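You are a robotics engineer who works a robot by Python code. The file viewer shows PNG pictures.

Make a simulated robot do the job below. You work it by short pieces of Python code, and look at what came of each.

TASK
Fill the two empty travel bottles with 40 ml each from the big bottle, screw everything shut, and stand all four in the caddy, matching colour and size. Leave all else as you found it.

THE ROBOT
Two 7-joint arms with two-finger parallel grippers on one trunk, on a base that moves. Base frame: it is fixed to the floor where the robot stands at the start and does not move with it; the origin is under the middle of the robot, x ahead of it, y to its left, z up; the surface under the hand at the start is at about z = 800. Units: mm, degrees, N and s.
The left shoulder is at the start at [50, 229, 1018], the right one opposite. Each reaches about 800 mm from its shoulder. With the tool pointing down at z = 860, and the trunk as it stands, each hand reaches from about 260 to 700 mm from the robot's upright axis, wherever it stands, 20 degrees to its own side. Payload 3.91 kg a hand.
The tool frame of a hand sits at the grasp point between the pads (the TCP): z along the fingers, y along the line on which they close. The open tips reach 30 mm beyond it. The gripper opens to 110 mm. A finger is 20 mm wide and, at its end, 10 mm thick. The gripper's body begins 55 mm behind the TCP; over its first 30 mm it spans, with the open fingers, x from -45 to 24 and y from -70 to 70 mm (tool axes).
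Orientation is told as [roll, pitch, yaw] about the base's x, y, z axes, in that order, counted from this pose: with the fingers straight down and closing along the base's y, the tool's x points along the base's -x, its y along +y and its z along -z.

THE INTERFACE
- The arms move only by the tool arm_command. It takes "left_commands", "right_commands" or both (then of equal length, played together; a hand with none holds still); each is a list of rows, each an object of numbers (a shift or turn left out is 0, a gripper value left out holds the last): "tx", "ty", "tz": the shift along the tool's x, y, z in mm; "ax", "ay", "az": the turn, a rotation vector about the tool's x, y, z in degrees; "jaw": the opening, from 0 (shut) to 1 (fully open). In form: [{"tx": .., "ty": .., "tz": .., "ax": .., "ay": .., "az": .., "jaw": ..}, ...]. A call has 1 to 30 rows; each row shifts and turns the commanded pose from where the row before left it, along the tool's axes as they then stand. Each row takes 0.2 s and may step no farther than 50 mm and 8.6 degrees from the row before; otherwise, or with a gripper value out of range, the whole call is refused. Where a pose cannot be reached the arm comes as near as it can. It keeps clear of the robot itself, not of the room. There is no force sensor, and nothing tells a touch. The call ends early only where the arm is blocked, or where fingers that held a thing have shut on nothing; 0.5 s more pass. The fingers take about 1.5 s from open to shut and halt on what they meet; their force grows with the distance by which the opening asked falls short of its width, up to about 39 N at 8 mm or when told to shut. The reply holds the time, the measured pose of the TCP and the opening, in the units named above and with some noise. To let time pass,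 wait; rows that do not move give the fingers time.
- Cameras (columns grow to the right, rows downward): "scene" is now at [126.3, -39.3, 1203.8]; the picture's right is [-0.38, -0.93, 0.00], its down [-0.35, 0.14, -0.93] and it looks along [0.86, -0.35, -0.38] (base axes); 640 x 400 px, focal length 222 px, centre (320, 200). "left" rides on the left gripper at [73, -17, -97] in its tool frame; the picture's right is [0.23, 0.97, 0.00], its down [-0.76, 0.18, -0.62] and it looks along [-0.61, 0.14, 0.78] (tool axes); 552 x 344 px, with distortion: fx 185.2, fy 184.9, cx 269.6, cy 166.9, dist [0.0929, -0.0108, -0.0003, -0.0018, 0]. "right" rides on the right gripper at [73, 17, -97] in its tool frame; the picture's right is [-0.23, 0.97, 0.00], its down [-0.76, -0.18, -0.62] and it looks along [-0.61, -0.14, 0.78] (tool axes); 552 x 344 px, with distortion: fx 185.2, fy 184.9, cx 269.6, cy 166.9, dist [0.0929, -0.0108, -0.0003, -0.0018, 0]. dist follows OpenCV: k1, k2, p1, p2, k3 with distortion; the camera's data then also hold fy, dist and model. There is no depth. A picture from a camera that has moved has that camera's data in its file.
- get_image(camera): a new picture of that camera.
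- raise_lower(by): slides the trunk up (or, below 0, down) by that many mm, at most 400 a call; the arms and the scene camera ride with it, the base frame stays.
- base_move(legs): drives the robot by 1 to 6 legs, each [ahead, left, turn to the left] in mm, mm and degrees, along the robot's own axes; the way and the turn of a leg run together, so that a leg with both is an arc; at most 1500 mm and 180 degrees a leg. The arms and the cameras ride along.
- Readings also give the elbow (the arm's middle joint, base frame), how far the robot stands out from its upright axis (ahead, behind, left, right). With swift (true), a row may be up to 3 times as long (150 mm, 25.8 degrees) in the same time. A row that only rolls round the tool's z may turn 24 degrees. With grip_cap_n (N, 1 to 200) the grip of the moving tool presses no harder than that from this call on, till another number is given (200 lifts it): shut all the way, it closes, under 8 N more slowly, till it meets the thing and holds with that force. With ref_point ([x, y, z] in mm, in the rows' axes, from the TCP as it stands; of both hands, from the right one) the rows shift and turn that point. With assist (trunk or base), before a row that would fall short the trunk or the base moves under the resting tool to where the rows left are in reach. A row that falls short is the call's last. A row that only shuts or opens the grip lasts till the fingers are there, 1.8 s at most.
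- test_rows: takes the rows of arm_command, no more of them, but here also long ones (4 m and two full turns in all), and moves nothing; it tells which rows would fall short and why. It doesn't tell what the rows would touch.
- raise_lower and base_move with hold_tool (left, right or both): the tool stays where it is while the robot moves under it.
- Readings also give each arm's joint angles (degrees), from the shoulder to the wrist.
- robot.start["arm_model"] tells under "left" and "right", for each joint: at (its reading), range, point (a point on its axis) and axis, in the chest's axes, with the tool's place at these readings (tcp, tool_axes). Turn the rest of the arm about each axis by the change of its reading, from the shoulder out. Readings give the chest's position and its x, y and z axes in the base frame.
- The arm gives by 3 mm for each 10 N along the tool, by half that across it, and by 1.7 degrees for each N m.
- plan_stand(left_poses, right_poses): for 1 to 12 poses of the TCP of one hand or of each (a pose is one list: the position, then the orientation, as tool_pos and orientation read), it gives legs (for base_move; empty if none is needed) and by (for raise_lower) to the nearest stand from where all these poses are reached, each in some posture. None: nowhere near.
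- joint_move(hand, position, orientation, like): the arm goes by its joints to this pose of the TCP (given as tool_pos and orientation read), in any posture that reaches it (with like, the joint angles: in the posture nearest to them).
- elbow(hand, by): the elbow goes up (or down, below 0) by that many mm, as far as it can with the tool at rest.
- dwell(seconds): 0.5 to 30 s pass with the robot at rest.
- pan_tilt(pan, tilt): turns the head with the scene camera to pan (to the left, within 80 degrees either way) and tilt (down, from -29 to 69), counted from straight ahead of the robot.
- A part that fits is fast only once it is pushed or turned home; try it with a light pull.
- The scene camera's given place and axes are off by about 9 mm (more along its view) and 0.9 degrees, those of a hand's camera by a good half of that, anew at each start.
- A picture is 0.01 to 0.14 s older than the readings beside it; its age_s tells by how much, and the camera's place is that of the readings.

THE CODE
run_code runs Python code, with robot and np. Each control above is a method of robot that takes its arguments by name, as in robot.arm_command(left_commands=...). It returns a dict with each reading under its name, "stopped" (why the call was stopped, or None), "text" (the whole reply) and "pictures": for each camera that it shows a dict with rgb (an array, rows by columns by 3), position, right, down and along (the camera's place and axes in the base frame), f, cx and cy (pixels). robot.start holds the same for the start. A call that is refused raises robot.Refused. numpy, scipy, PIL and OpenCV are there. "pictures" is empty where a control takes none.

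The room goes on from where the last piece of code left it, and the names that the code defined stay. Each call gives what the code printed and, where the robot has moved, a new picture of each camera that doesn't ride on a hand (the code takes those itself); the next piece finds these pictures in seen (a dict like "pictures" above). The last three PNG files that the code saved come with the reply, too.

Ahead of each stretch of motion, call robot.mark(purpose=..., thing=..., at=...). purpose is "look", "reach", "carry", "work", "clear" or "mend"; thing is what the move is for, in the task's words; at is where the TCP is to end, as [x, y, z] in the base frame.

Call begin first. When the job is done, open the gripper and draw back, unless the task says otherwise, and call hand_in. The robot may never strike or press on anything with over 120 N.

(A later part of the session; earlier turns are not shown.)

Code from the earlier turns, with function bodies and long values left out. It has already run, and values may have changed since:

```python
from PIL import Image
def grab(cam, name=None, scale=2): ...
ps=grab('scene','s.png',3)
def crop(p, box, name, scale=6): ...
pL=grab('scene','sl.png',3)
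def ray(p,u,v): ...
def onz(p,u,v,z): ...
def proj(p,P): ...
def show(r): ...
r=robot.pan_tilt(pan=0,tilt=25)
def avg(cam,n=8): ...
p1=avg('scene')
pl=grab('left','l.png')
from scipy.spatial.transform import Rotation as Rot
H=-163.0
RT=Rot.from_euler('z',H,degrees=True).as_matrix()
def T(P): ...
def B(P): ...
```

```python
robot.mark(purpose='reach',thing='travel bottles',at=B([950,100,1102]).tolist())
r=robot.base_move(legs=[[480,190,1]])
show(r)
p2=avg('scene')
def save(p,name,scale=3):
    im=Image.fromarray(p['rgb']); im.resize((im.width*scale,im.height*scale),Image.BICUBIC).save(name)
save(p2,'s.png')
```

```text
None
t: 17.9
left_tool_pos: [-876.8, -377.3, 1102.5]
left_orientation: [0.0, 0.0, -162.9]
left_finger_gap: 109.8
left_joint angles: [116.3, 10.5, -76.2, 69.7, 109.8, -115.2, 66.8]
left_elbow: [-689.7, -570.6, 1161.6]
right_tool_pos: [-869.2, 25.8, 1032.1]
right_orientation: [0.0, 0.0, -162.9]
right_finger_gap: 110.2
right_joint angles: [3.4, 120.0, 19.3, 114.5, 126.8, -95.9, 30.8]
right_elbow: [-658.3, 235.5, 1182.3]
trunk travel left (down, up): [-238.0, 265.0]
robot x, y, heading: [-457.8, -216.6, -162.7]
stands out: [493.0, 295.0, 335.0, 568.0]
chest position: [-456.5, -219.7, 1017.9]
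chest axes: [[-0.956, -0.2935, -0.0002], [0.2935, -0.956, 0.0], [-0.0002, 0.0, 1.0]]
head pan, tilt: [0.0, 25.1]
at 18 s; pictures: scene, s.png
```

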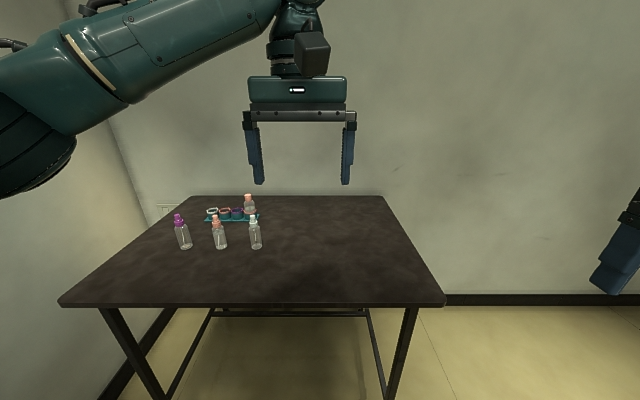

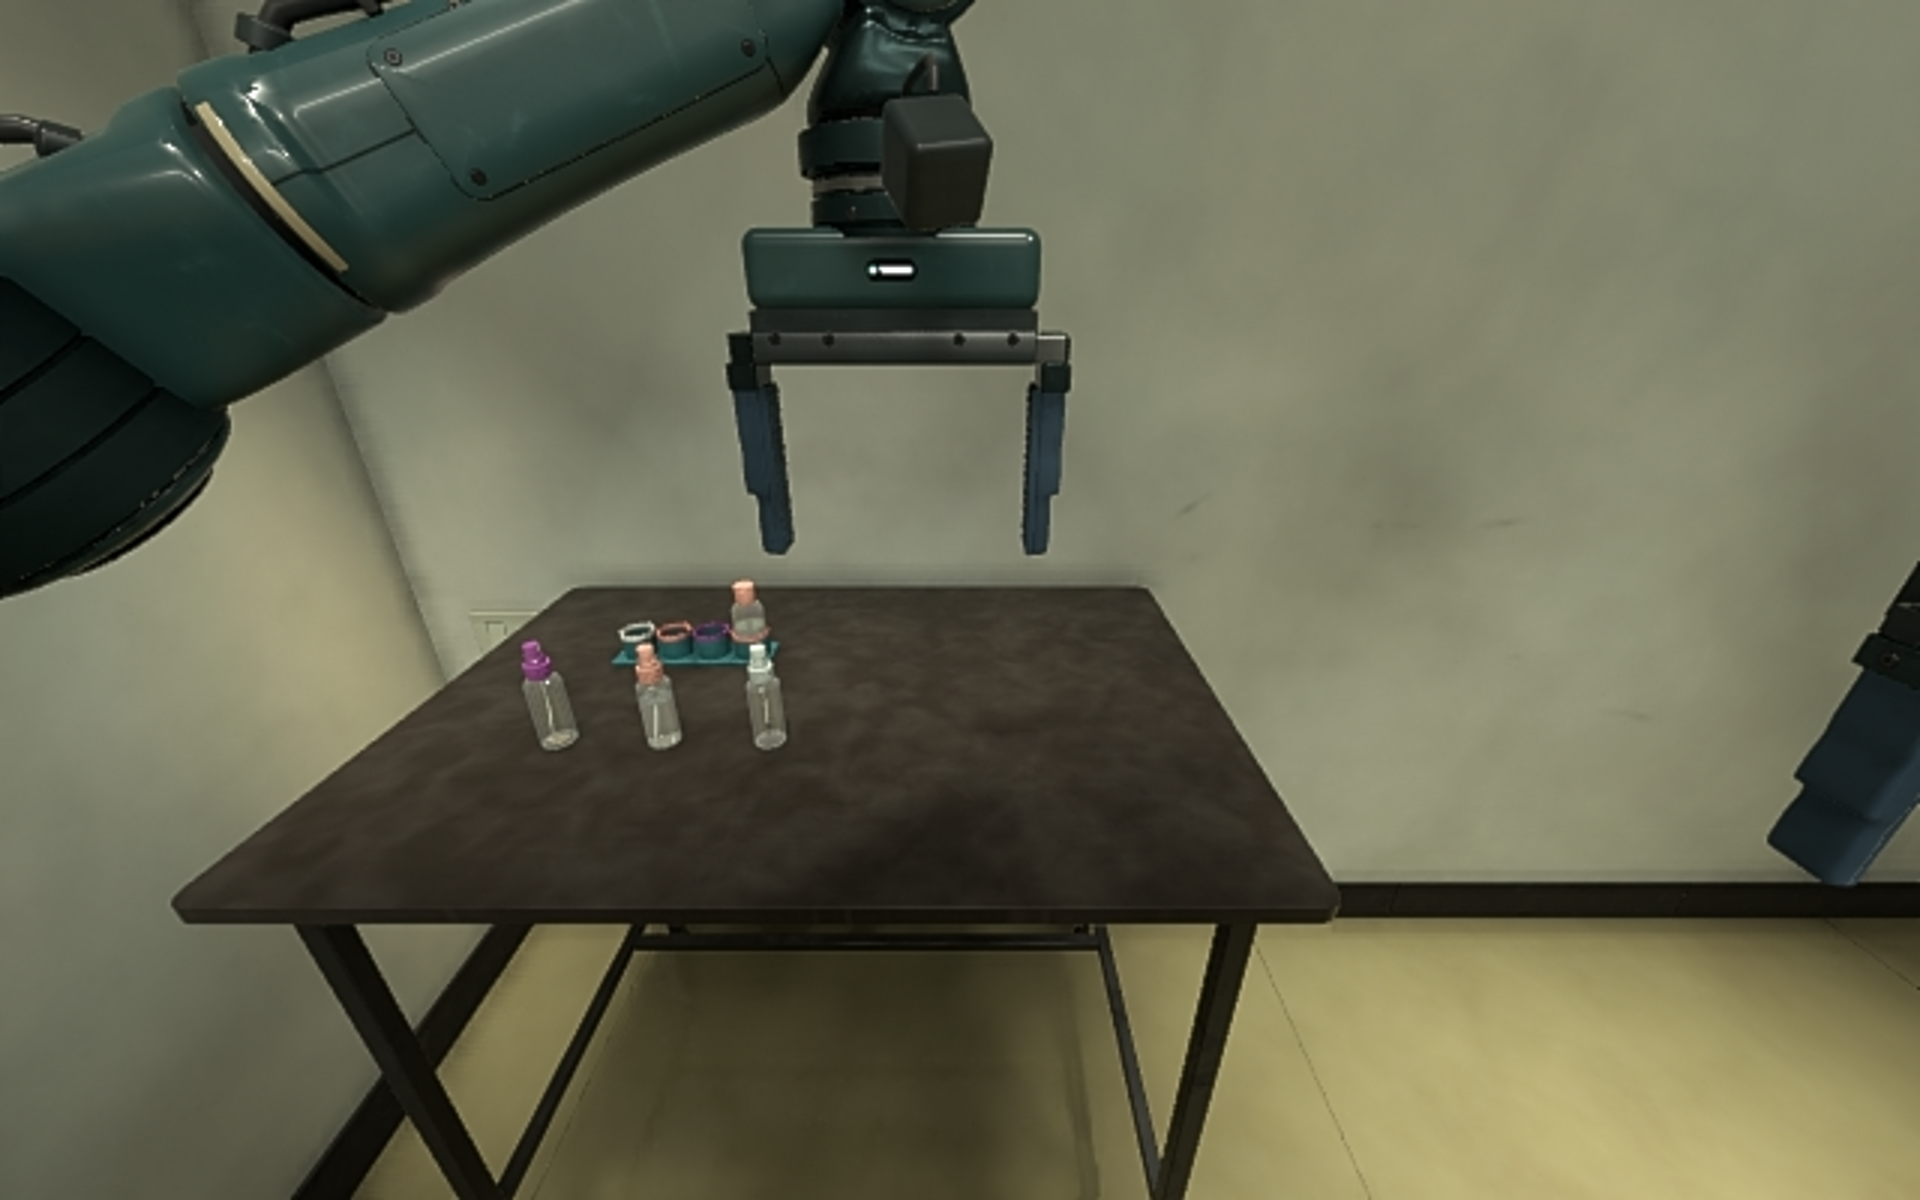

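```python
crop(p2,(165,185,275,260),'c.png',14)
crop(ps,(300,165,360,225),'c2.png',16)
crop(pL,(0,0,130,190),'c3.png',7)
print(T(onz(ps,321.5,211,800)),onz(ps,321.5,211,800))
```

```text
[-773.   621.6  800. ] [ 921.  -368.4  800. ]
at 18 s; pictures: c.png, c2.png, c3.png
```

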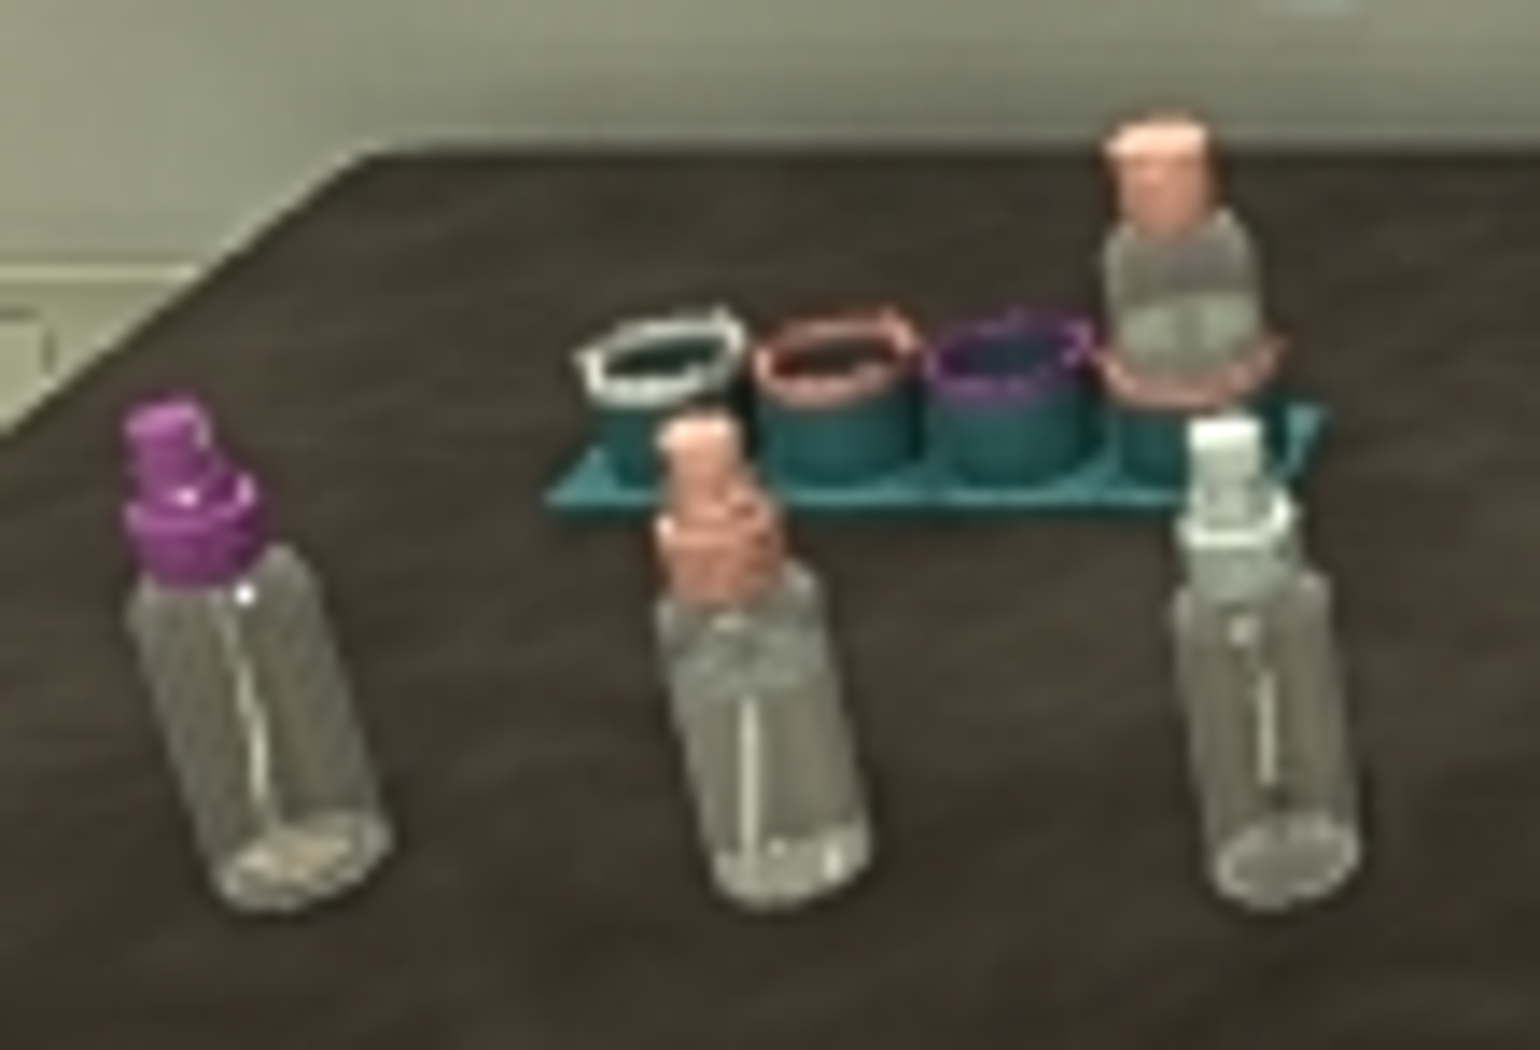

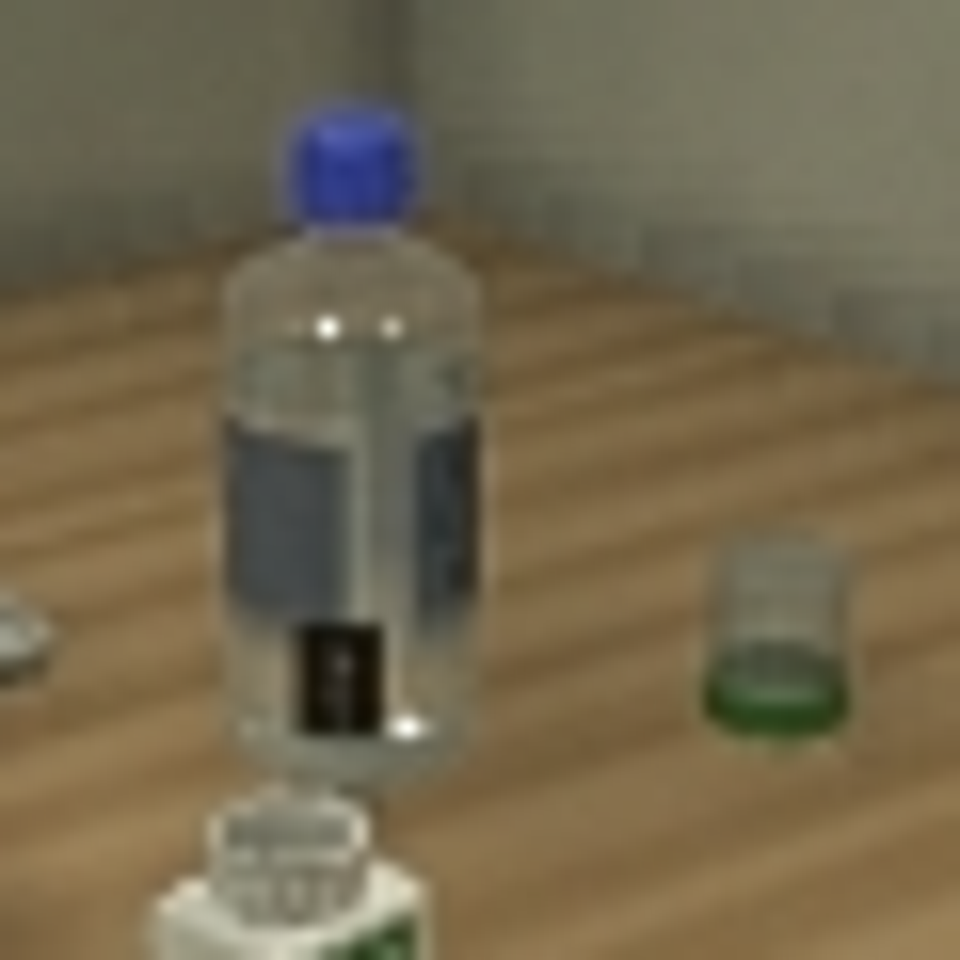

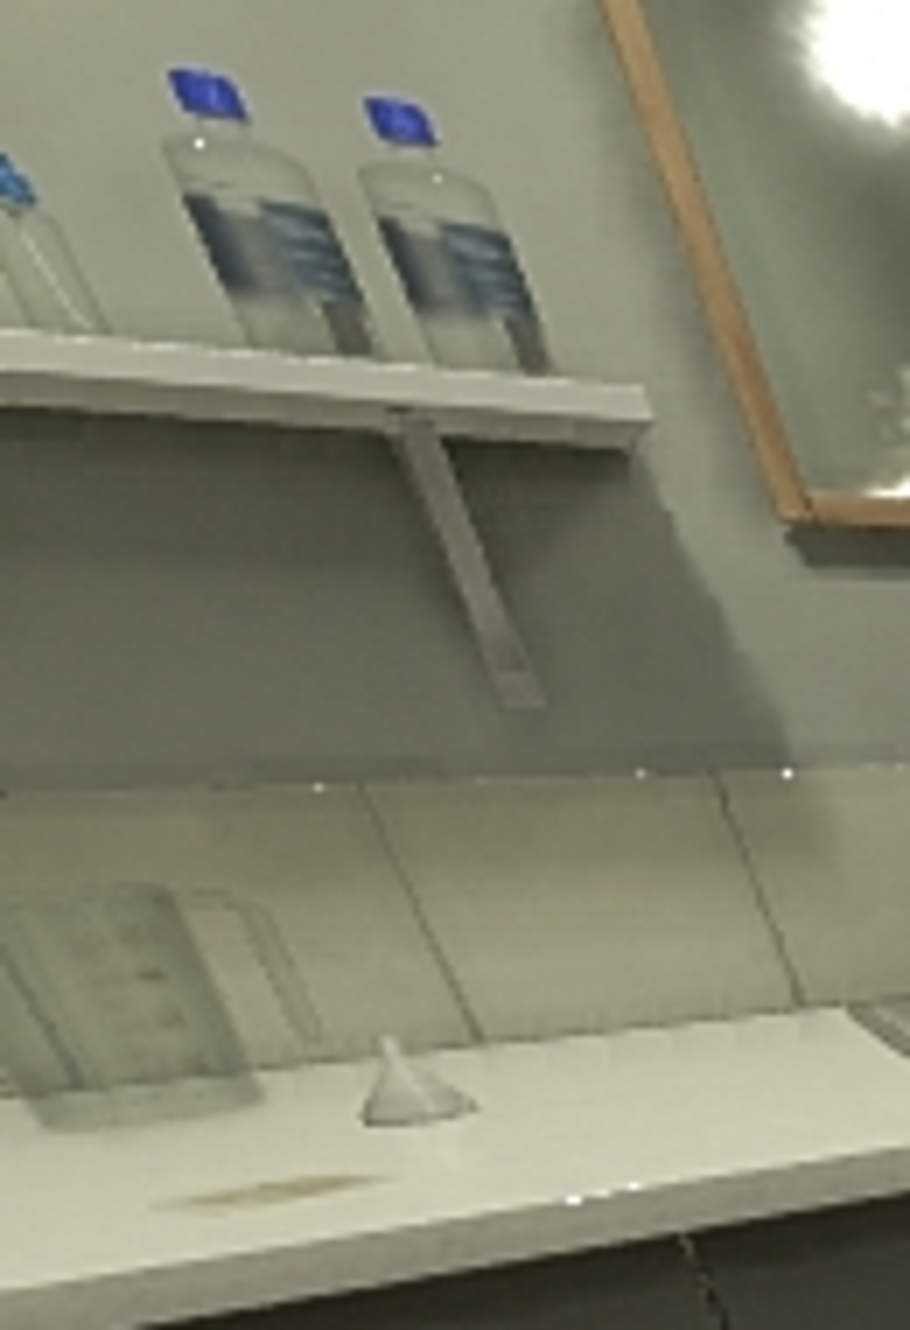

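```python
robot.mark(purpose='reach',thing='big bottle',at=[921,-368,900])
r=robot.base_move(legs=[[0,0,-105]])
print(r['stopped'],r['robot x, y, heading'])
p3=avg('scene',4); save(p3,'s.png')
```

```text
None [-454.4, -217.8, 92.0]
at 23 s; pictures: scene, s.png
```

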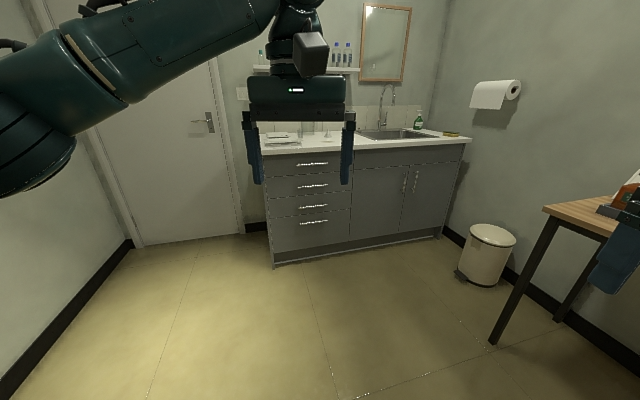

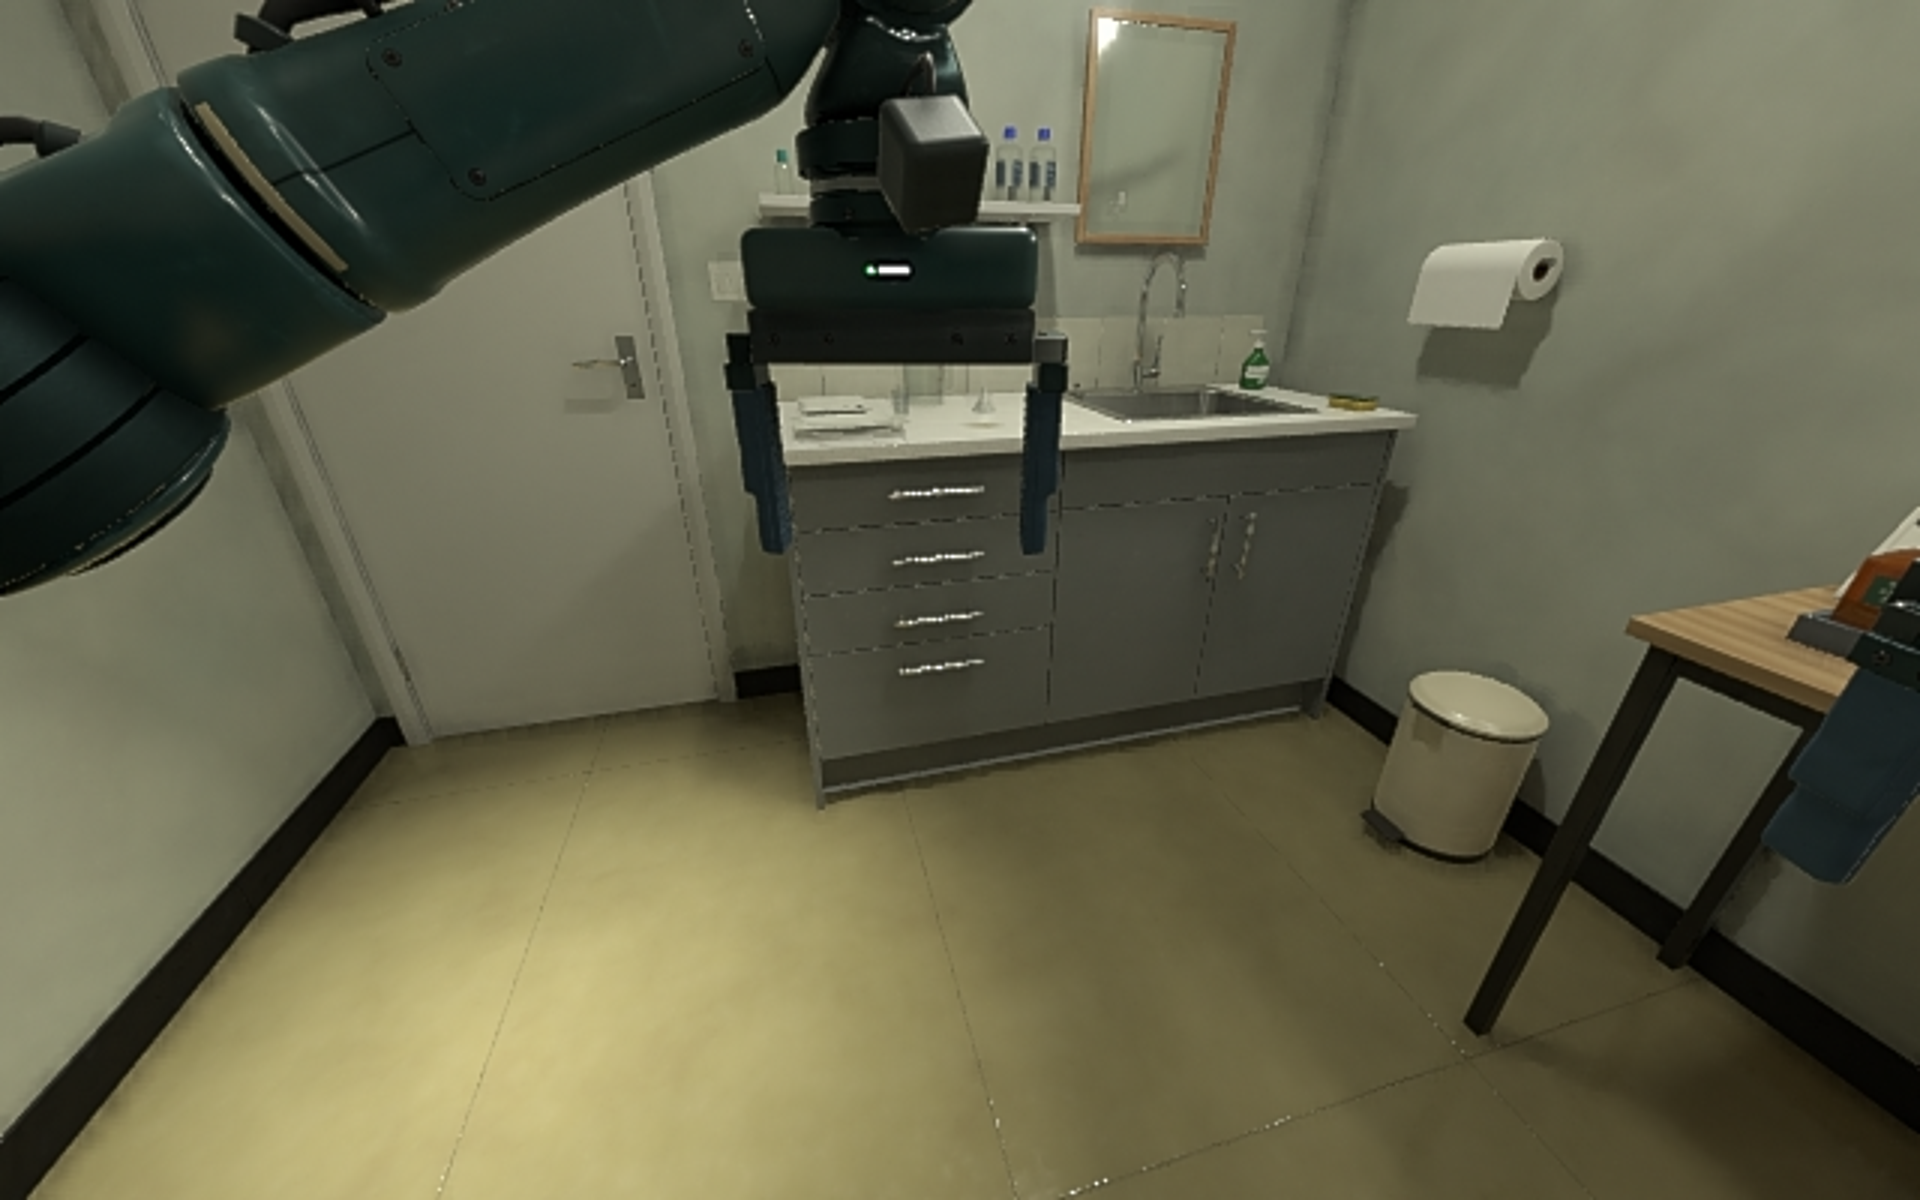

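```python
from scipy.optimize import least_squares
AM=robot.start['arm_model']
def rotv(a,deg):
    a=np.array(a,float); a=a/np.linalg.norm(a); t=np.radians(deg)
    K=np.array([[0,-a[2],a[1]],[a[2],0,-a[0]],[-a[1],a[0],0]])
    return np.eye(3)+np.sin(t)*K+(1-np.cos(t))*K@K
def fk(h,q,full=False):
    m=AM[h]; R=np.eye(3); t=np.zeros(3); pts=[]; axs=[]
    for i in range(7):
        p=np.array(m['point'][i]); a=np.array(m['axis'][i])
        pts.append(R@p+t); axs.append(R@a)
        Ri=rotv(a,q[i]-m['at'][i]); ti=p-Ri@p
        t=R@ti+t; R=R@Ri
    P=R@np.array(m['tcp'])+t; RR=R@np.array(m['tool_axes']).T
    return (P,RR,np.array(pts),np.array(axs)) if full else (P,RR)
R0=np.diag([-1.,1,-1])
def o2R(o): return Rot.from_euler('xyz',o,degrees=True).as_matrix()@R0
def R2o(R): return Rot.from_matrix(R@R0).as_euler('xyz',degrees=True)
def ik(h,P,R,q0,w=0.02,margin=2):
    rg=np.array(AM[h]['range']); lo=rg[:,0]+margin; hi=rg[:,1]-margin
    q0=np.clip(np.array(q0,float),lo+1e-3,hi-1e-3)
    def f(q):
        p,r=fk(h,q); return np.r_[p-P,5*Rot.from_matrix(r@R.T).as_rotvec(degrees=True),w*(q-q0)]
    def J(q):
        p,r,pts,axs=fk(h,q,True)
        return np.vstack([np.cross(axs,p-pts).T*np.pi/180,5*axs.T,w*np.eye(7)])
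    s=least_squares(f,q0,J,bounds=(lo,hi),max_nfev=60)
    return s.x,np.linalg.norm(s.fun[:6])
def iks(h,P,R,n=25,seed=0):
    rs=np.random.RandomState(seed); rg=np.array(AM[h]['range']); out=[]
    for i in range(n):
        q,e=ik(h,P,R,rs.uniform(rg[:,0],rg[:,1]),w=0.005)
        if e<1: out.append(q)
    return out
def side(yaw,pitch,up=True):
    # fingers point along heading yaw, pitched down; camera on top if up
    y,p=np.radians([yaw,pitch]); z=np.array([np.cos(y)*np.cos(p),np.sin(y)*np.cos(p),-np.sin(p)])
    x=np.array([np.cos(y)*np.sin(p),np.sin(y)*np.sin(p),np.cos(p)])*(1 if up else -1)
    return np.c_[x,np.cross(z,x),z]
for q in iks('right',np.array([560,-150,-130.]),side(20,10)):
    print(q,fk('right',q,True)[2][3])
print(ps['position'],onz(ps,321.5,211,800))
```

```text
[  18.7   16.4  -13.9  118.1 -161.7   50.5    6.1] [ 164.1 -312.1 -276.7]
[  19.1   17.9  -15.   118.1 -162.    50.     8. ] [ 165.2 -319.4 -274. ]
[ 112.6   43.4 -137.9  118.1  162.    50.   128.3] [ 272.  -432.3   76.6]
[ 16.3 -10.8   3.9 118.1  20.8 -60.2 153.7] [ 154.8 -172.1 -286.8]
[  40.1   47.   -49.   118.1    4.3  -42.7 -124. ] [ 203.4 -445.3 -161.8]
[  47.9   50.7  -58.9  118.1    0.9  -42.4 -114.3] [ 212.5 -458.1 -132.7]
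[  44.1   49.1  -54.1  118.1    2.5  -42.5 -118.8] [ 208.2 -452.7 -146.3]
[  19.1   17.9  -15.   118.1 -162.    50.     8. ] [ 165.2 -319.3 -274. ]
[  16.7  -14.5    6.3  118.1 -159.4   61.5  -30.3] [ 155.3 -153.8 -282.4]
[  91.1   53.3 -110.7  118.1  -12.4  -45.3  -74.9] [ 250.5 -466.3   -3. ]
[  45.7   49.8  -56.2  118.1    1.8  -42.5 -116.9] [ 210.1 -455.1 -140.5]
[  17.7  -21.    10.9  118.1 -160.    63.9  -37.5] [ 157.1 -121.4 -271. ]
[ 16.5   3.4  -5.2 118.1  20.4 -55.  170. ] [ 156.9 -245.8 -291.2]
[-59.4 145.   30.4 118.1 -19.9 -53.5 -38.7] [ 282.3 -398.5  117.4]
[  30.5   39.3  -35.8  118.1    9.5  -44.  -139.5] [ 189.6 -416.2 -204.8]
[  37.6   45.4  -45.7  118.1    5.5  -42.9 -127.6] [ 200.2 -439.6 -172. ]
[  49.4   51.3  -60.7  118.1    0.3  -42.4 -112.7] [ 214.  -459.9 -127.7]
[-64.  139.6  37.4 118.1 161.2  51.3 133.2] [ 276.2 -420.7   92.6]
[-64.  139.6  37.4 118.1 -18.9 -51.3 -46.7] [ 276.2 -420.7   92.6]
[ 17.7 -21.   10.8 118.1  20.  -63.9 142.5] [ 157.1 -121.4 -271. ]
[ 126.3  -39.3 1203.8] [ 921.  -368.4  800. ]
at 23 s; pictures: none, as the robot has not moved
```

```python
def fam(h,P,R,n=30):
    L=iks(h,np.array(P,float),R,n); L.sort(key=lambda q:(q[5]>0,fk(h,q,True)[2][3][2]))
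    last=None
    for q in L:
        if last is None or np.abs(q-last).max()>15:
            print('   ',q,'elbow',fk(h,q,True)[2][3]); last=q
print('bench'); fam('right',[623,-550,-128],side(0,10))
for nm,tv in (('white',[417,-21]),('purple',[417,202])):
  for hd in (20,50):
    print(nm,hd,'hold'); fam('right',[*tv,-205],side(hd,10),15)
    ax=np.array([np.cos(np.radians(hd)),np.sin(np.radians(hd)),0]); lf=np.cross([0,0,1],ax)
    print(nm,hd,'pour'); fam('right',np.array([*tv,-150])-80*lf,rotv(ax,-82)@side(hd,10),15)
```

```text
bench
    [ 57.4   6.7  65.   74.2  24.5 -71.8 109.1] elbow [ 312.  -283.3 -157.7]
    [ 32.2  65.3 -24.4  74.2  86.  -14.4 161. ] elbow [ 138.5 -507.  -106.5]
    [ 46.   72.1 -48.8  74.2  99.6  -5.7 158.6] elbow [ 138.2 -519.3  -66.7]
    [ 60.8  74.6 -69.7  74.2 162.   -1.4 102.7] elbow [ 141.1 -522.9  -42.7]
    [  67.1   75.1  -78.1   74.1 -133.6   -1.9   40.5] elbow [ 142.6 -523.5  -34.5]
    [  76.    75.3  -89.8   74.1 -107.3   -4.    17.3] elbow [ 145.  -523.8  -23.5]
    [ 92.4   5.7 111.5  74.1 -14.1 -75.2  71.6] elbow [ 356.7 -278.     5.7]
    [  52.5    9.3   58.2   74.1 -149.9   69.2  -65.6] elbow [ 296.9 -296.  -176.2]
    [  27.5   58.1  -10.1   74.1 -100.9   22.1  -22.3] elbow [ 144.5 -490.2 -138.9]
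    [ 40.5  70.3 -40.2  74.1 -86.    8.3 -19.2] elbow [ 137.6 -516.4  -78.8]
    [ 55.6  74.  -62.6  74.2 -58.    2.4 -39.4] elbow [ 139.9 -522.   -50.3]
    [ 60.7  74.6 -69.6  74.2 -17.9   1.4 -77.4] elbow [ 141.  -522.9  -42.9]
    [  64.    74.9  -74.    74.2   21.5    1.4 -115.6] elbow [ 141.8 -523.2  -38.6]
    [  95.8    7.1  116.2   74.1  162.    74.1 -112.2] elbow [ 354.7 -285.2   22.2]
white 20 hold
    [   5.1   18.5  -48.3  129.9  -31.   -52.8 -137.2] elbow [  89.8 -313.  -296.4]
    [  22.8   29.2  -65.5  129.9  -33.   -63.5 -117.3] elbow [ 166.2 -364.2 -254.4]
    [ 44.4  33.8 -86.5 129.9 -31.1 -73.9 -99.6] elbow [ 238.8 -385.  -191.1]
    [  5.2  18.5 -48.3 129.9 149.   52.8  42.8] elbow [  90.2 -313.3 -296.3]
    [ 25.7  30.3 -68.2 129.9 147.1  65.   65.3] elbow [ 177.  -369.1 -246.4]
white 20 pour
    [ -9.5  -2.3 -22.6 134.7 -19.5 -38.6 107.8] elbow [  17.4 -208.8 -308.2]
    [ -2.2  12.2 -30.8 134.7 -30.1 -45.7 130.5] elbow [  55.7 -284.7 -305.5]
    [ 29.1  39.3 -63.5 134.7 -36.8 -68.7 170. ] elbow [ 180.  -411.5 -215.2]
    [  59.3   43.8  -94.5  134.7  -32.8  -82.3 -170. ] elbow [ 253.5 -429.2 -122.5]
    [ -2.5  11.7 -30.4 134.7 150.3  45.4 -50.3] elbow [  54.1 -282.1 -306. ]
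white 50 hold
    [ -3.3   9.4 -19.3 127.1  44.1 -47.3 149.9] elbow [  51.3 -273.1 -307.5]
    [  28.8   45.   -60.6  127.1    1.4  -25.  -134.1] elbow [ 170.2 -435.8 -198.2]
    [  39.3   48.1  -72.4  127.1  -12.   -25.8 -115.2] elbow [ 194.7 -447.1 -167.3]
    [  89.8   40.8 -129.2  127.1  -43.5  -45.3  -57. ] elbow [ 294.9 -419.7  -13.3]
    [  -6.4   -1.5  -13.   127.1 -134.7   55.5  -40.8] elbow [  34.7 -216.6 -310. ]
    [   1.6   20.4  -27.   127.1 -140.    39.   -16.8] elbow [  76.  -328.7 -293.1]
    [  -9.   -18.5   -4.2  127.1 -136.1   68.1  -55. ] elbow [  23.7 -129.4 -293. ]
    [  17.7   39.   -47.7  127.1 -162.    26.8   22.1] elbow [ 139.  -412.6 -234.2]
    [  75.1   47.1 -112.3  127.1  141.7   37.   108.4] elbow [ 265.2 -443.4  -64.9]
white 50 pour
    [ 14.1  33.2 -31.  124.4  24.3 -26.1 111.7] elbow [ 131.2 -390.  -252.9]
    [ 36.1  49.9 -59.3 124.4 -17.3 -24.4 170. ] elbow [ 183.9 -455.  -165.8]
    [  50.1   53.5  -75.6  124.4  -30.5  -28.3 -170. ] elbow [ 206.7 -466.7 -124.2]
    [  84.6   51.5 -115.1  124.4  -44.5  -41.8 -140.2] elbow [ 255.4 -460.3  -27.9]
    [ 103.9   41.4 -138.7  124.4  -46.9  -54.1 -124.1] elbow [ 287.7 -424.1   43.6]
    [   3.     4.2   -9.5  124.4 -134.2   45.7 -113.3] elbow [  85.8 -248.2 -308. ]
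    [   1.8  -19.7    4.1  124.4 -134.1   63.6 -134.3] elbow [  79.4 -125.7 -291.5]
    [  11.6   29.3  -27.2  124.4 -149.9   28.2  -77.3] elbow [ 122.6 -372.7 -265.7]
purple 20 hold
    [  11.8  -18.5  -61.7   93.2  -54.4  -55.4 -129.9] elbow [ 118.3 -114.  -280.4]
    [  45.4   -9.3  -87.9   93.2  -31.8  -79.8 -102.5] elbow [ 265.9 -158.9 -212. ]
    [  7.1 -21.  -58.4  93.2 123.1  51.1  46.4] elbow [  95.7 -102.  -279.8]
    [ 25.1 -13.  -71.8  93.2 133.8  66.5  60.6] elbow [ 182. -141. -267.]
purple 20 pour
    [ 13.6 -13.6 -58.2 103.3 -60.8 -59.1 149. ] elbow [ 130.4 -139.7 -286.4]
    [ 41.6  -2.6 -79.4 103.3 -43.2 -83.6 168.8] elbow [ 257.9 -195.4 -228.3]
    [  66.3   -2.2  -99.1  103.3  -23.3  -97.7 -170. ] elbow [ 331.6 -197.2 -127.2]
    [  7.6 -17.5 -53.9 103.3 115.9  52.7 -35.1] elbow [ 100.  -120.2 -286.6]
purple 50 hold
    [  31.2    1.3  -67.5  101.7  -11.2  -39.9 -140. ] elbow [ 217.6 -217.2 -261.3]
    [  52.3    6.   -87.4  101.7  -17.3  -45.6 -108. ] elbow [ 296.4 -241.5 -188.8]
    [  83.    -0.6 -116.3  101.7  -17.3  -55.6  -67.9] elbow [ 356.4 -208.   -46.7]
    [ 58.1   6.  -92.8 101.7 162.   47.3  79.7] elbow [ 313.  -241.4 -164.8]
purple 50 pour
    [ 20.2  -5.8 -47.2 103.5 -10.6 -34.7 117.8] elbow [ 169.1 -182.8 -283.2]
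    [ 50.   10.3 -77.2 103.5 -24.3 -46.1 170. ] elbow [ 289.2 -265.  -194.9]
    [  66.4   11.6  -93.7  103.5  -24.6  -53.1 -170. ] elbow [ 331.6 -271.6 -124.1]
    [  80.5    9.  -107.8  103.5  -22.6  -58.9 -154. ] elbow [ 353.9 -258.4  -57.2]
    [  93.7    2.9 -121.2  103.5  -18.8  -64.2 -138.1] elbow [ 360.5 -227.7    9.9]
at 23 s; pictures: none, as the robot has not moved
```

```python
robot.mark(purpose='reach',thing='big bottle',at=[921,-368,900])
r=robot.base_move(legs=[[0,0,-74.7],[670,15,0]])
print(r['stopped'],r['robot x, y, heading'])
r=robot.pan_tilt(pan=-42,tilt=28)
p4=avg('scene',8); save(p4,'s.png'); crop(p4,(230,130,410,260),'c.png',9)
print(r['text'])
```

```text
None [181.9, -20.2, 16.1]
t: 31.1
left_tool_pos: [605.6, 131.9, 1103.0]
left_orientation: [0.0, 0.0, 16.2]
left_finger_gap: 109.8
left_joint angles: [116.3, 10.5, -76.2, 69.7, 109.8, -115.2, 66.8]
left_elbow: [419.3, 327.7, 1159.6]
right_tool_pos: [592.1, -269.9, 1031.9]
right_orientation: [0.0, 0.0, 16.1]
right_finger_gap: 110.2
right_joint angles: [3.4, 119.9, 19.3, 114.5, 126.8, -95.9, 30.8]
right_elbow: [376.7, -475.8, 1181.9]
trunk travel left (down, up): [-238.0, 265.0]
robot x, y, heading: [182.3, -20.1, 16.1]
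stands out: [493.0, 295.0, 335.0, 568.0]
chest position: [182.2, -18.9, 1018.6]
chest axes: [[0.9609, 0.2771, 0.0], [-0.2771, 0.9609, 0.0], [0.0, 0.0, 1.0]]
head pan, tilt: [-41.9, 27.9]
at 31 s; pictures: scene, s.png, c.png
```

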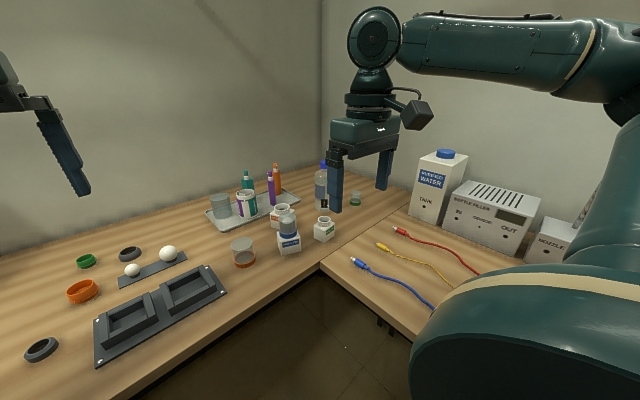

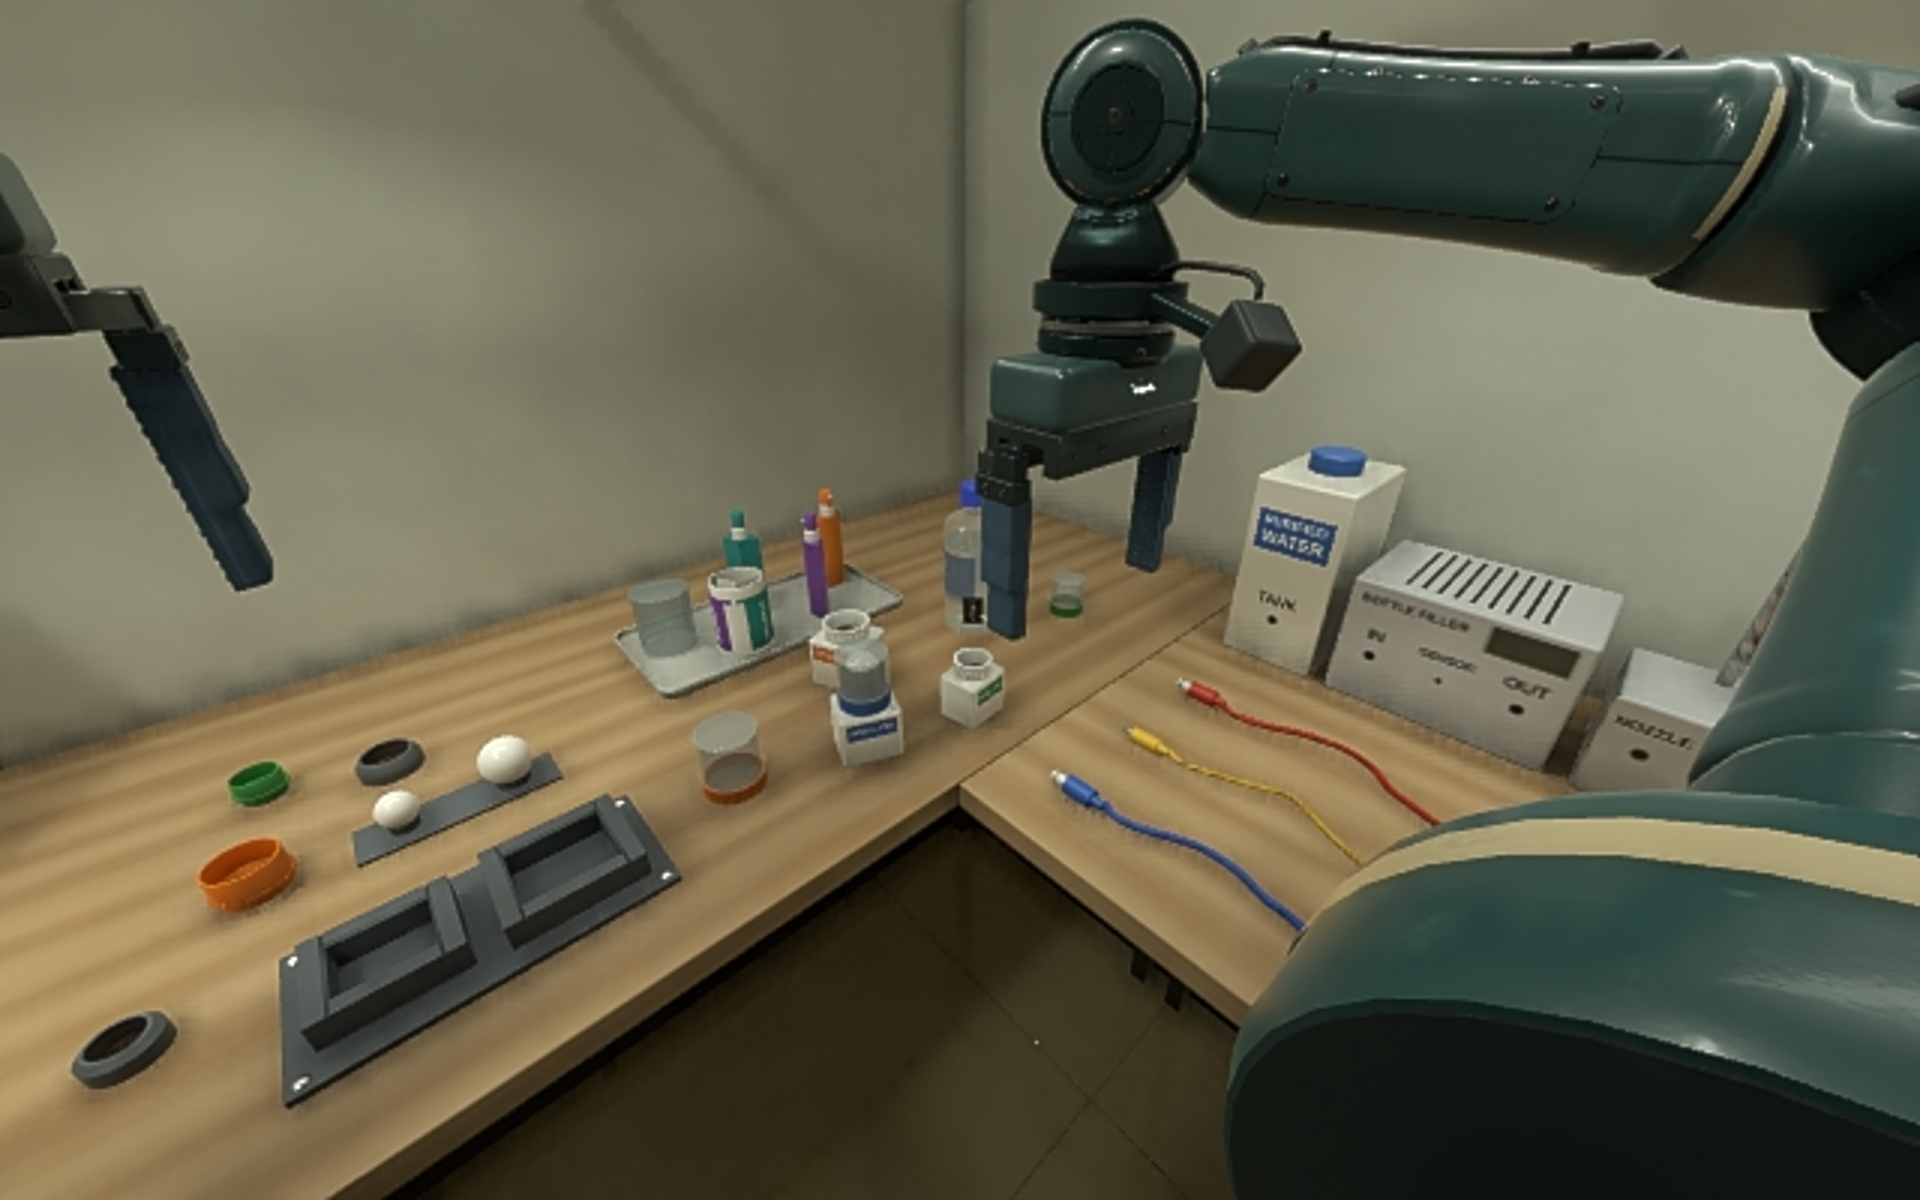

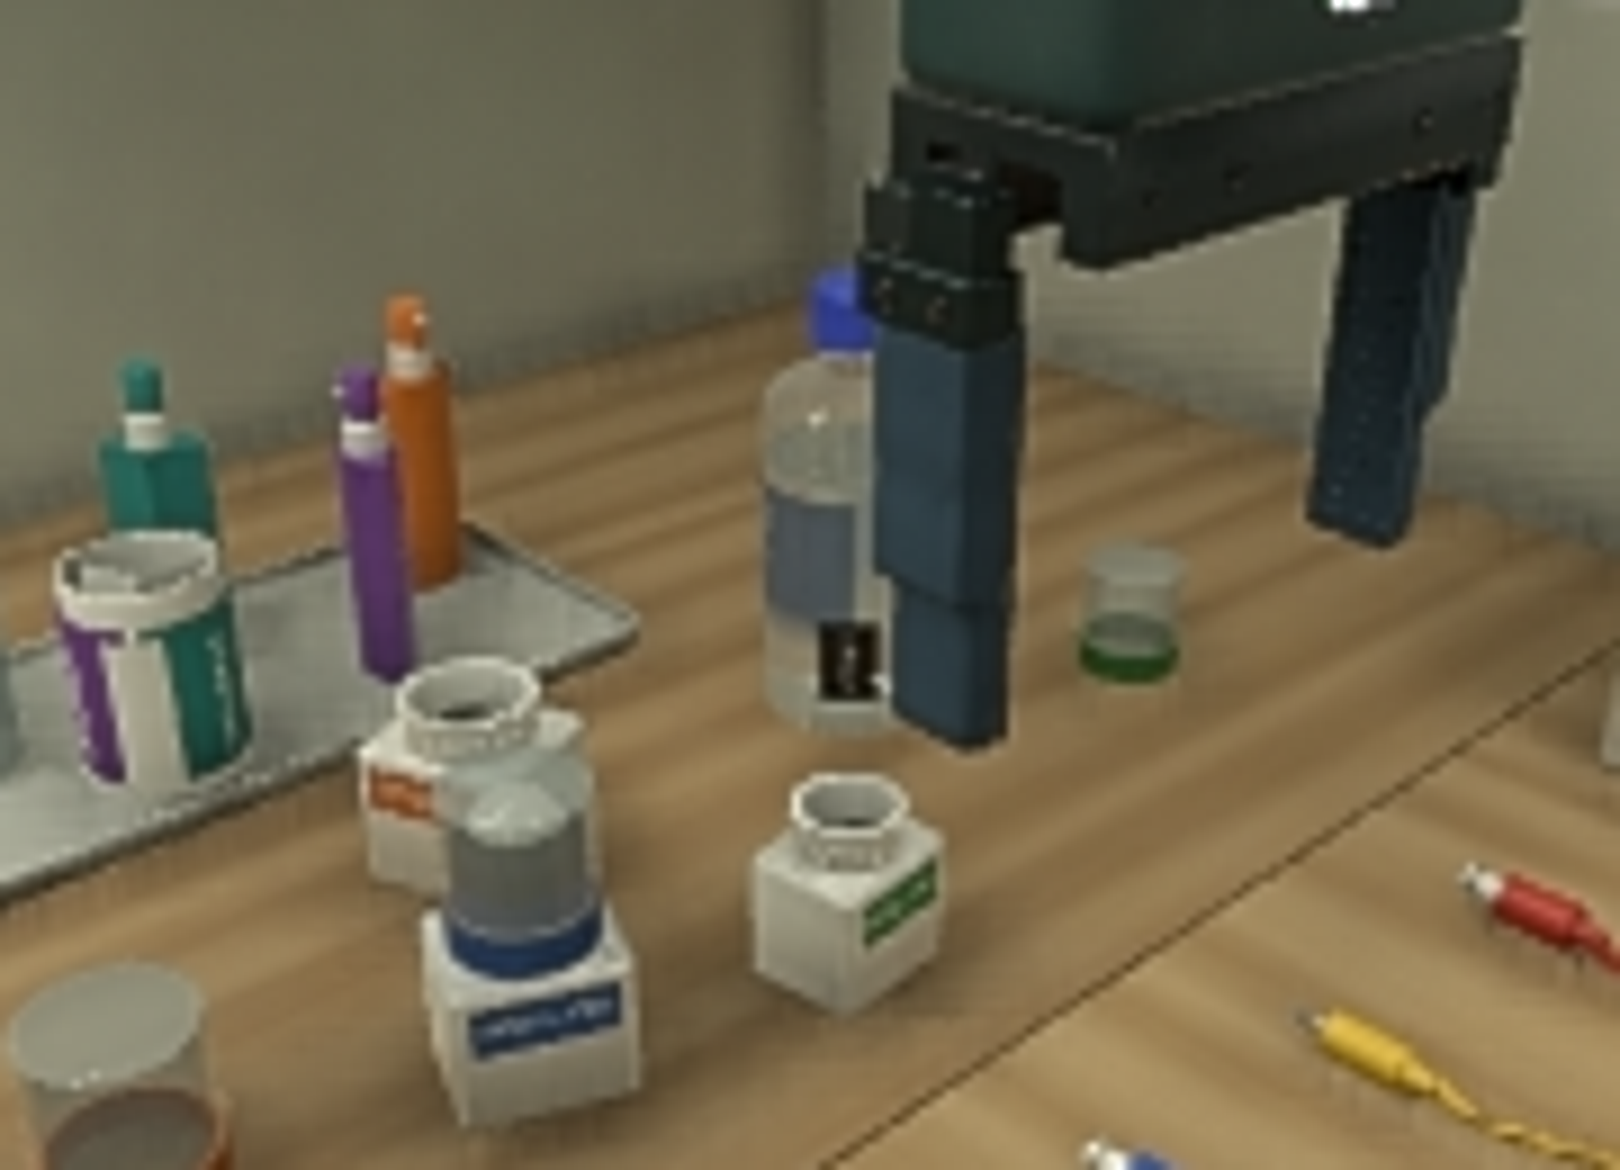

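```python
def c4(u,v): return 230+u/9,130+v/9
def height(p,u,v,xy):
    o,d=ray(p,u,v); s=np.dot(np.array(xy[:2])-o[:2],d[:2])/np.dot(d[:2],d[:2]); return o+s*d
fb=onz(p4,*c4(840,738),800); print('front bottom',fb)
o,d=ray(p4,*c4(840,738)); BB=fb+33*np.r_[d[:2]/np.linalg.norm(d[:2]),0]; print('centre',BB)
print('top',height(p4,*c4(845,283),BB),'left edge',height(p4,*c4(762,410),BB))
print('start view', onz(ps,300+352/16,165+785/16,800), height(ps,300+352/16,165+125/16,BB),height(ps,300+225/16,165+290/16,BB),height(ps,300+483/16,165+290/16,BB))
g=onz(p4,*c4(847,960),800); print('green',g,height(p4,*c4(850,800),g))
b=onz(p4,*c4(540,1060),800); print('blue',b,height(p4,*c4(515,795),b))
c=onz(p4,*c4(1128,655),800); print('gcap',c,height(p4,*c4(1135,565),c))
t=onz(p4,1312/3,675/3,800); print('tank',t,onz(p4,1225/3,640/3,800),height(p4,1352/3,497/3,t))
print('corner',onz(p4,960/3,785/3,800))
def state(): 
    return robot.get_image(camera='scene')
s=state(); print([k for k in s])
```

```text
front bottom [ 888.2 -350.8  800. ]
centre [ 917.6 -365.7  800. ]
top [ 917.4 -366.1  969. ] left edge [ 929.9 -338.7  921. ]
start view [ 892.6 -359.   800. ] [ 916.6 -368.3  968.9] [ 927.8 -338.4  926.4] [ 902.6 -398.3  926.7]
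green [ 764.  -291.1  800. ] [ 763.8 -291.4  860.8]
blue [ 760.5 -186.5  800. ] [ 760.8 -185.6  893.9]
gcap [ 895.7 -486.8  800. ] [ 895.8 -486.6  841.1]
tank [ 662.9 -635.6  800. ] [ 754.4 -606.7  800. ] [ 671.3 -630.2  991.8]
corner [ 678.2 -236.3  800. ]
['stopped', 'text', 'taken', 'pictures']
at 31 s; pictures: none, as the robot has not moved
```

```python
print(s['text'],s['taken'])
ST=r
def chest(): return np.array(ST['chest position']),np.array(ST['chest axes']).T
def toC(P,R):
    c,A=chest(); return A.T@(np.array(P,float)-c),A.T@R
def cur(h): return np.array(ST[h+'_tool_pos']),o2R(ST[h+'_orientation'])
def Q(h): return np.array(ST[h+'_joint angles'])
c,A=chest(); print(c+A@fk('right',Q('right'))[0],cur('right')[0])
BB=np.array([918,-367,800.])
Rg=side(-12,10); Pg=BB+[0,0,98]; Ppre=Pg-Rg[:,2]*120+[0,0,50]
for P in (Ppre,Pg):
    print(P); fam('right',*toC(P,Rg),30)
```

```text
taken 
[ 591.  -271.1 1033.1] [ 592.1 -269.9 1031.9]
[ 802.4 -342.4  968.8]
    [ 29.    6.2  30.9 121.    0.3 -69.3 170. ] elbow [ 213.9 -272.6 -260.2]
    [  15.9   34.5   16.6  121.     4.9  -67.8 -155.8] elbow [ 137.4 -409.4 -237.2]
    [  11.5   47.9   11.2  121.     6.5  -66.4 -140.5] elbow [ 110.1 -461.6 -196.9]
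    [ 47.4 -15.6  49.9 121.   -4.1 -68.3 138.6] elbow [ 281.4 -160.4 -195.5]
    [  10.1   52.7    9.3  121.     6.9  -65.8 -135. ] elbow [ 102.1 -477.6 -178.9]
    [   6.5   75.5   -1.4  121.     8.2  -62.6 -109. ] elbow [  78.8 -529.   -75.1]
    [ 21.2  86.5 -22.7 121.    8.2 -61.  -96.2] elbow [  77.  -537.9  -18.3]
    [ 38.9  87.9 -41.4 121.    8.2 -60.7 -94.3] elbow [  77.3 -538.3   -9.7]
    [-13.6 113.4  -3.6 121.    6.5 -57.4 -64.7] elbow [  98.2 -513.9  113.9]
    [121.2 -19.1 125.1 121.   -7.7 -59.1  56.6] elbow [ 310.9 -142.9  144.9]
    [-22.3 145.  -16.4 121.    1.8 -54.8 -24.8] elbow [ 162.9 -411.4  224.6]
    [140.6   0.3 145.  121.   -4.9 -56.   23.5] elbow [ 259.5 -241.9  229. ]
[ 918. -367.  898.]
    [ 40.8   2.2  40.8  89.5   2.  -45.2 154. ] elbow [ 263.6 -253.7 -224.2]
    [  25.5   38.5    3.2   89.5    0.6  -44.2 -147.4] elbow [ 172.1 -423.  -209.7]
    [ 50.7  -6.8  55.1  89.5   2.  -45.7 134.8] elbow [ 296.8 -208.8 -187.5]
    [  25.6   45.9   -4.6   89.5    0.2  -44.2 -136.5] elbow [ 161.8 -450.4 -187. ]
    [  31.2   59.5  -23.8   89.5   -0.5  -44.2 -115.7] elbow [ 151.  -491.9 -131. ]
    [  41.    66.5  -41.1   89.5   -0.9  -44.3 -103.5] elbow [ 150.5 -508.   -92.5]
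    [ 56.   70.8 -62.3  89.5  -1.3 -44.4 -93.3] elbow [ 153.6 -515.9  -58.6]
    [ 94.1 -12.1 111.2  89.4   0.7 -47.   71.6] elbow [ 356.7 -181.9   14.8]
    [117.8   6.8 145.   89.4  -0.8 -47.   28.4] elbow [ 328.7 -276.9  128.5]
at 31 s; pictures: none, as the robot has not moved
```

```python
Ppre=Pg-Rg[:,2]*105+[0,0,30]
qpre,e=ik('right',*toC(Ppre,Rg),[20,70,-20,115,5,-58,-110]); print(qpre,e,Ppre)
HP=np.array([[0,65,30],[0,-65,30],[-45,70,-55],[-45,-70,-55],[24,70,-55],[24,-70,-55],[95,17,-97],[0,0,-190]])
def sweep(h,qa,qb,n=10):
    c,A=chest()
    for t in np.linspace(0,1,n+1):
        P,R,pts,_=fk(h,qa+(qb-qa)*t,True); W=(HP@R.T+P)@A.T+c
        yield t,c+A@P,W,c+A@pts[3]
for t,P,W,el in sweep('right',Q('right'),qpre):
    print(round(t,1),P,'minz',W[:,2].min().round(),'dist bottle',np.linalg.norm(W[:,:2]-BB[:2],axis=1).min().round(),el)
```

```text
[  13.5   78.7  -14.4  117.2    4.4  -59.2 -101.3] 0.005561511172574498 [ 816.9 -345.5  946.2]
0.0 [ 591.  -271.1 1033.1] minz 1003.0 dist bottle 267.0 [ 376.2 -477.6 1179.7]
0.1 [ 626.4 -297.4 1014.9] minz 979.0 dist bottle 230.0 [ 378.5 -488.7 1159.4]
0.2 [ 659.2 -322.4  998.9] minz 954.0 dist bottle 200.0 [ 381.  -498.1 1138.4]
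0.3 [ 689.4 -344.7  985.1] minz 932.0 dist bottle 172.0 [ 383.8 -505.7 1116.7]
0.4 [ 716.8 -363.3  973.6] minz 913.0 dist bottle 139.0 [ 386.9 -511.5 1094.6]
0.5 [ 741.4 -376.9  964.3] minz 900.0 dist bottle 111.0 [ 390.2 -515.5 1072. ]
0.6 [ 763.  -384.5  957.1] minz 893.0 dist bottle 89.0 [ 393.9 -517.5 1049.3]
0.7 [ 781.7 -385.6  951.9] minz 895.0 dist bottle 73.0 [ 397.7 -517.7 1026.5]
0.8 [ 797.1 -379.5  948.5] minz 903.0 dist bottle 69.0 [ 401.8 -516.  1003.9]
0.9 [ 809.  -366.1  946.7] minz 903.0 dist bottle 79.0 [ 406.1 -512.3  981.5]
1.0 [ 816.9 -345.5  946.2] minz 911.0 dist bottle 98.0 [ 410.5 -506.8  959.5]
at 31 s; pictures: none, as the robot has not moved
```

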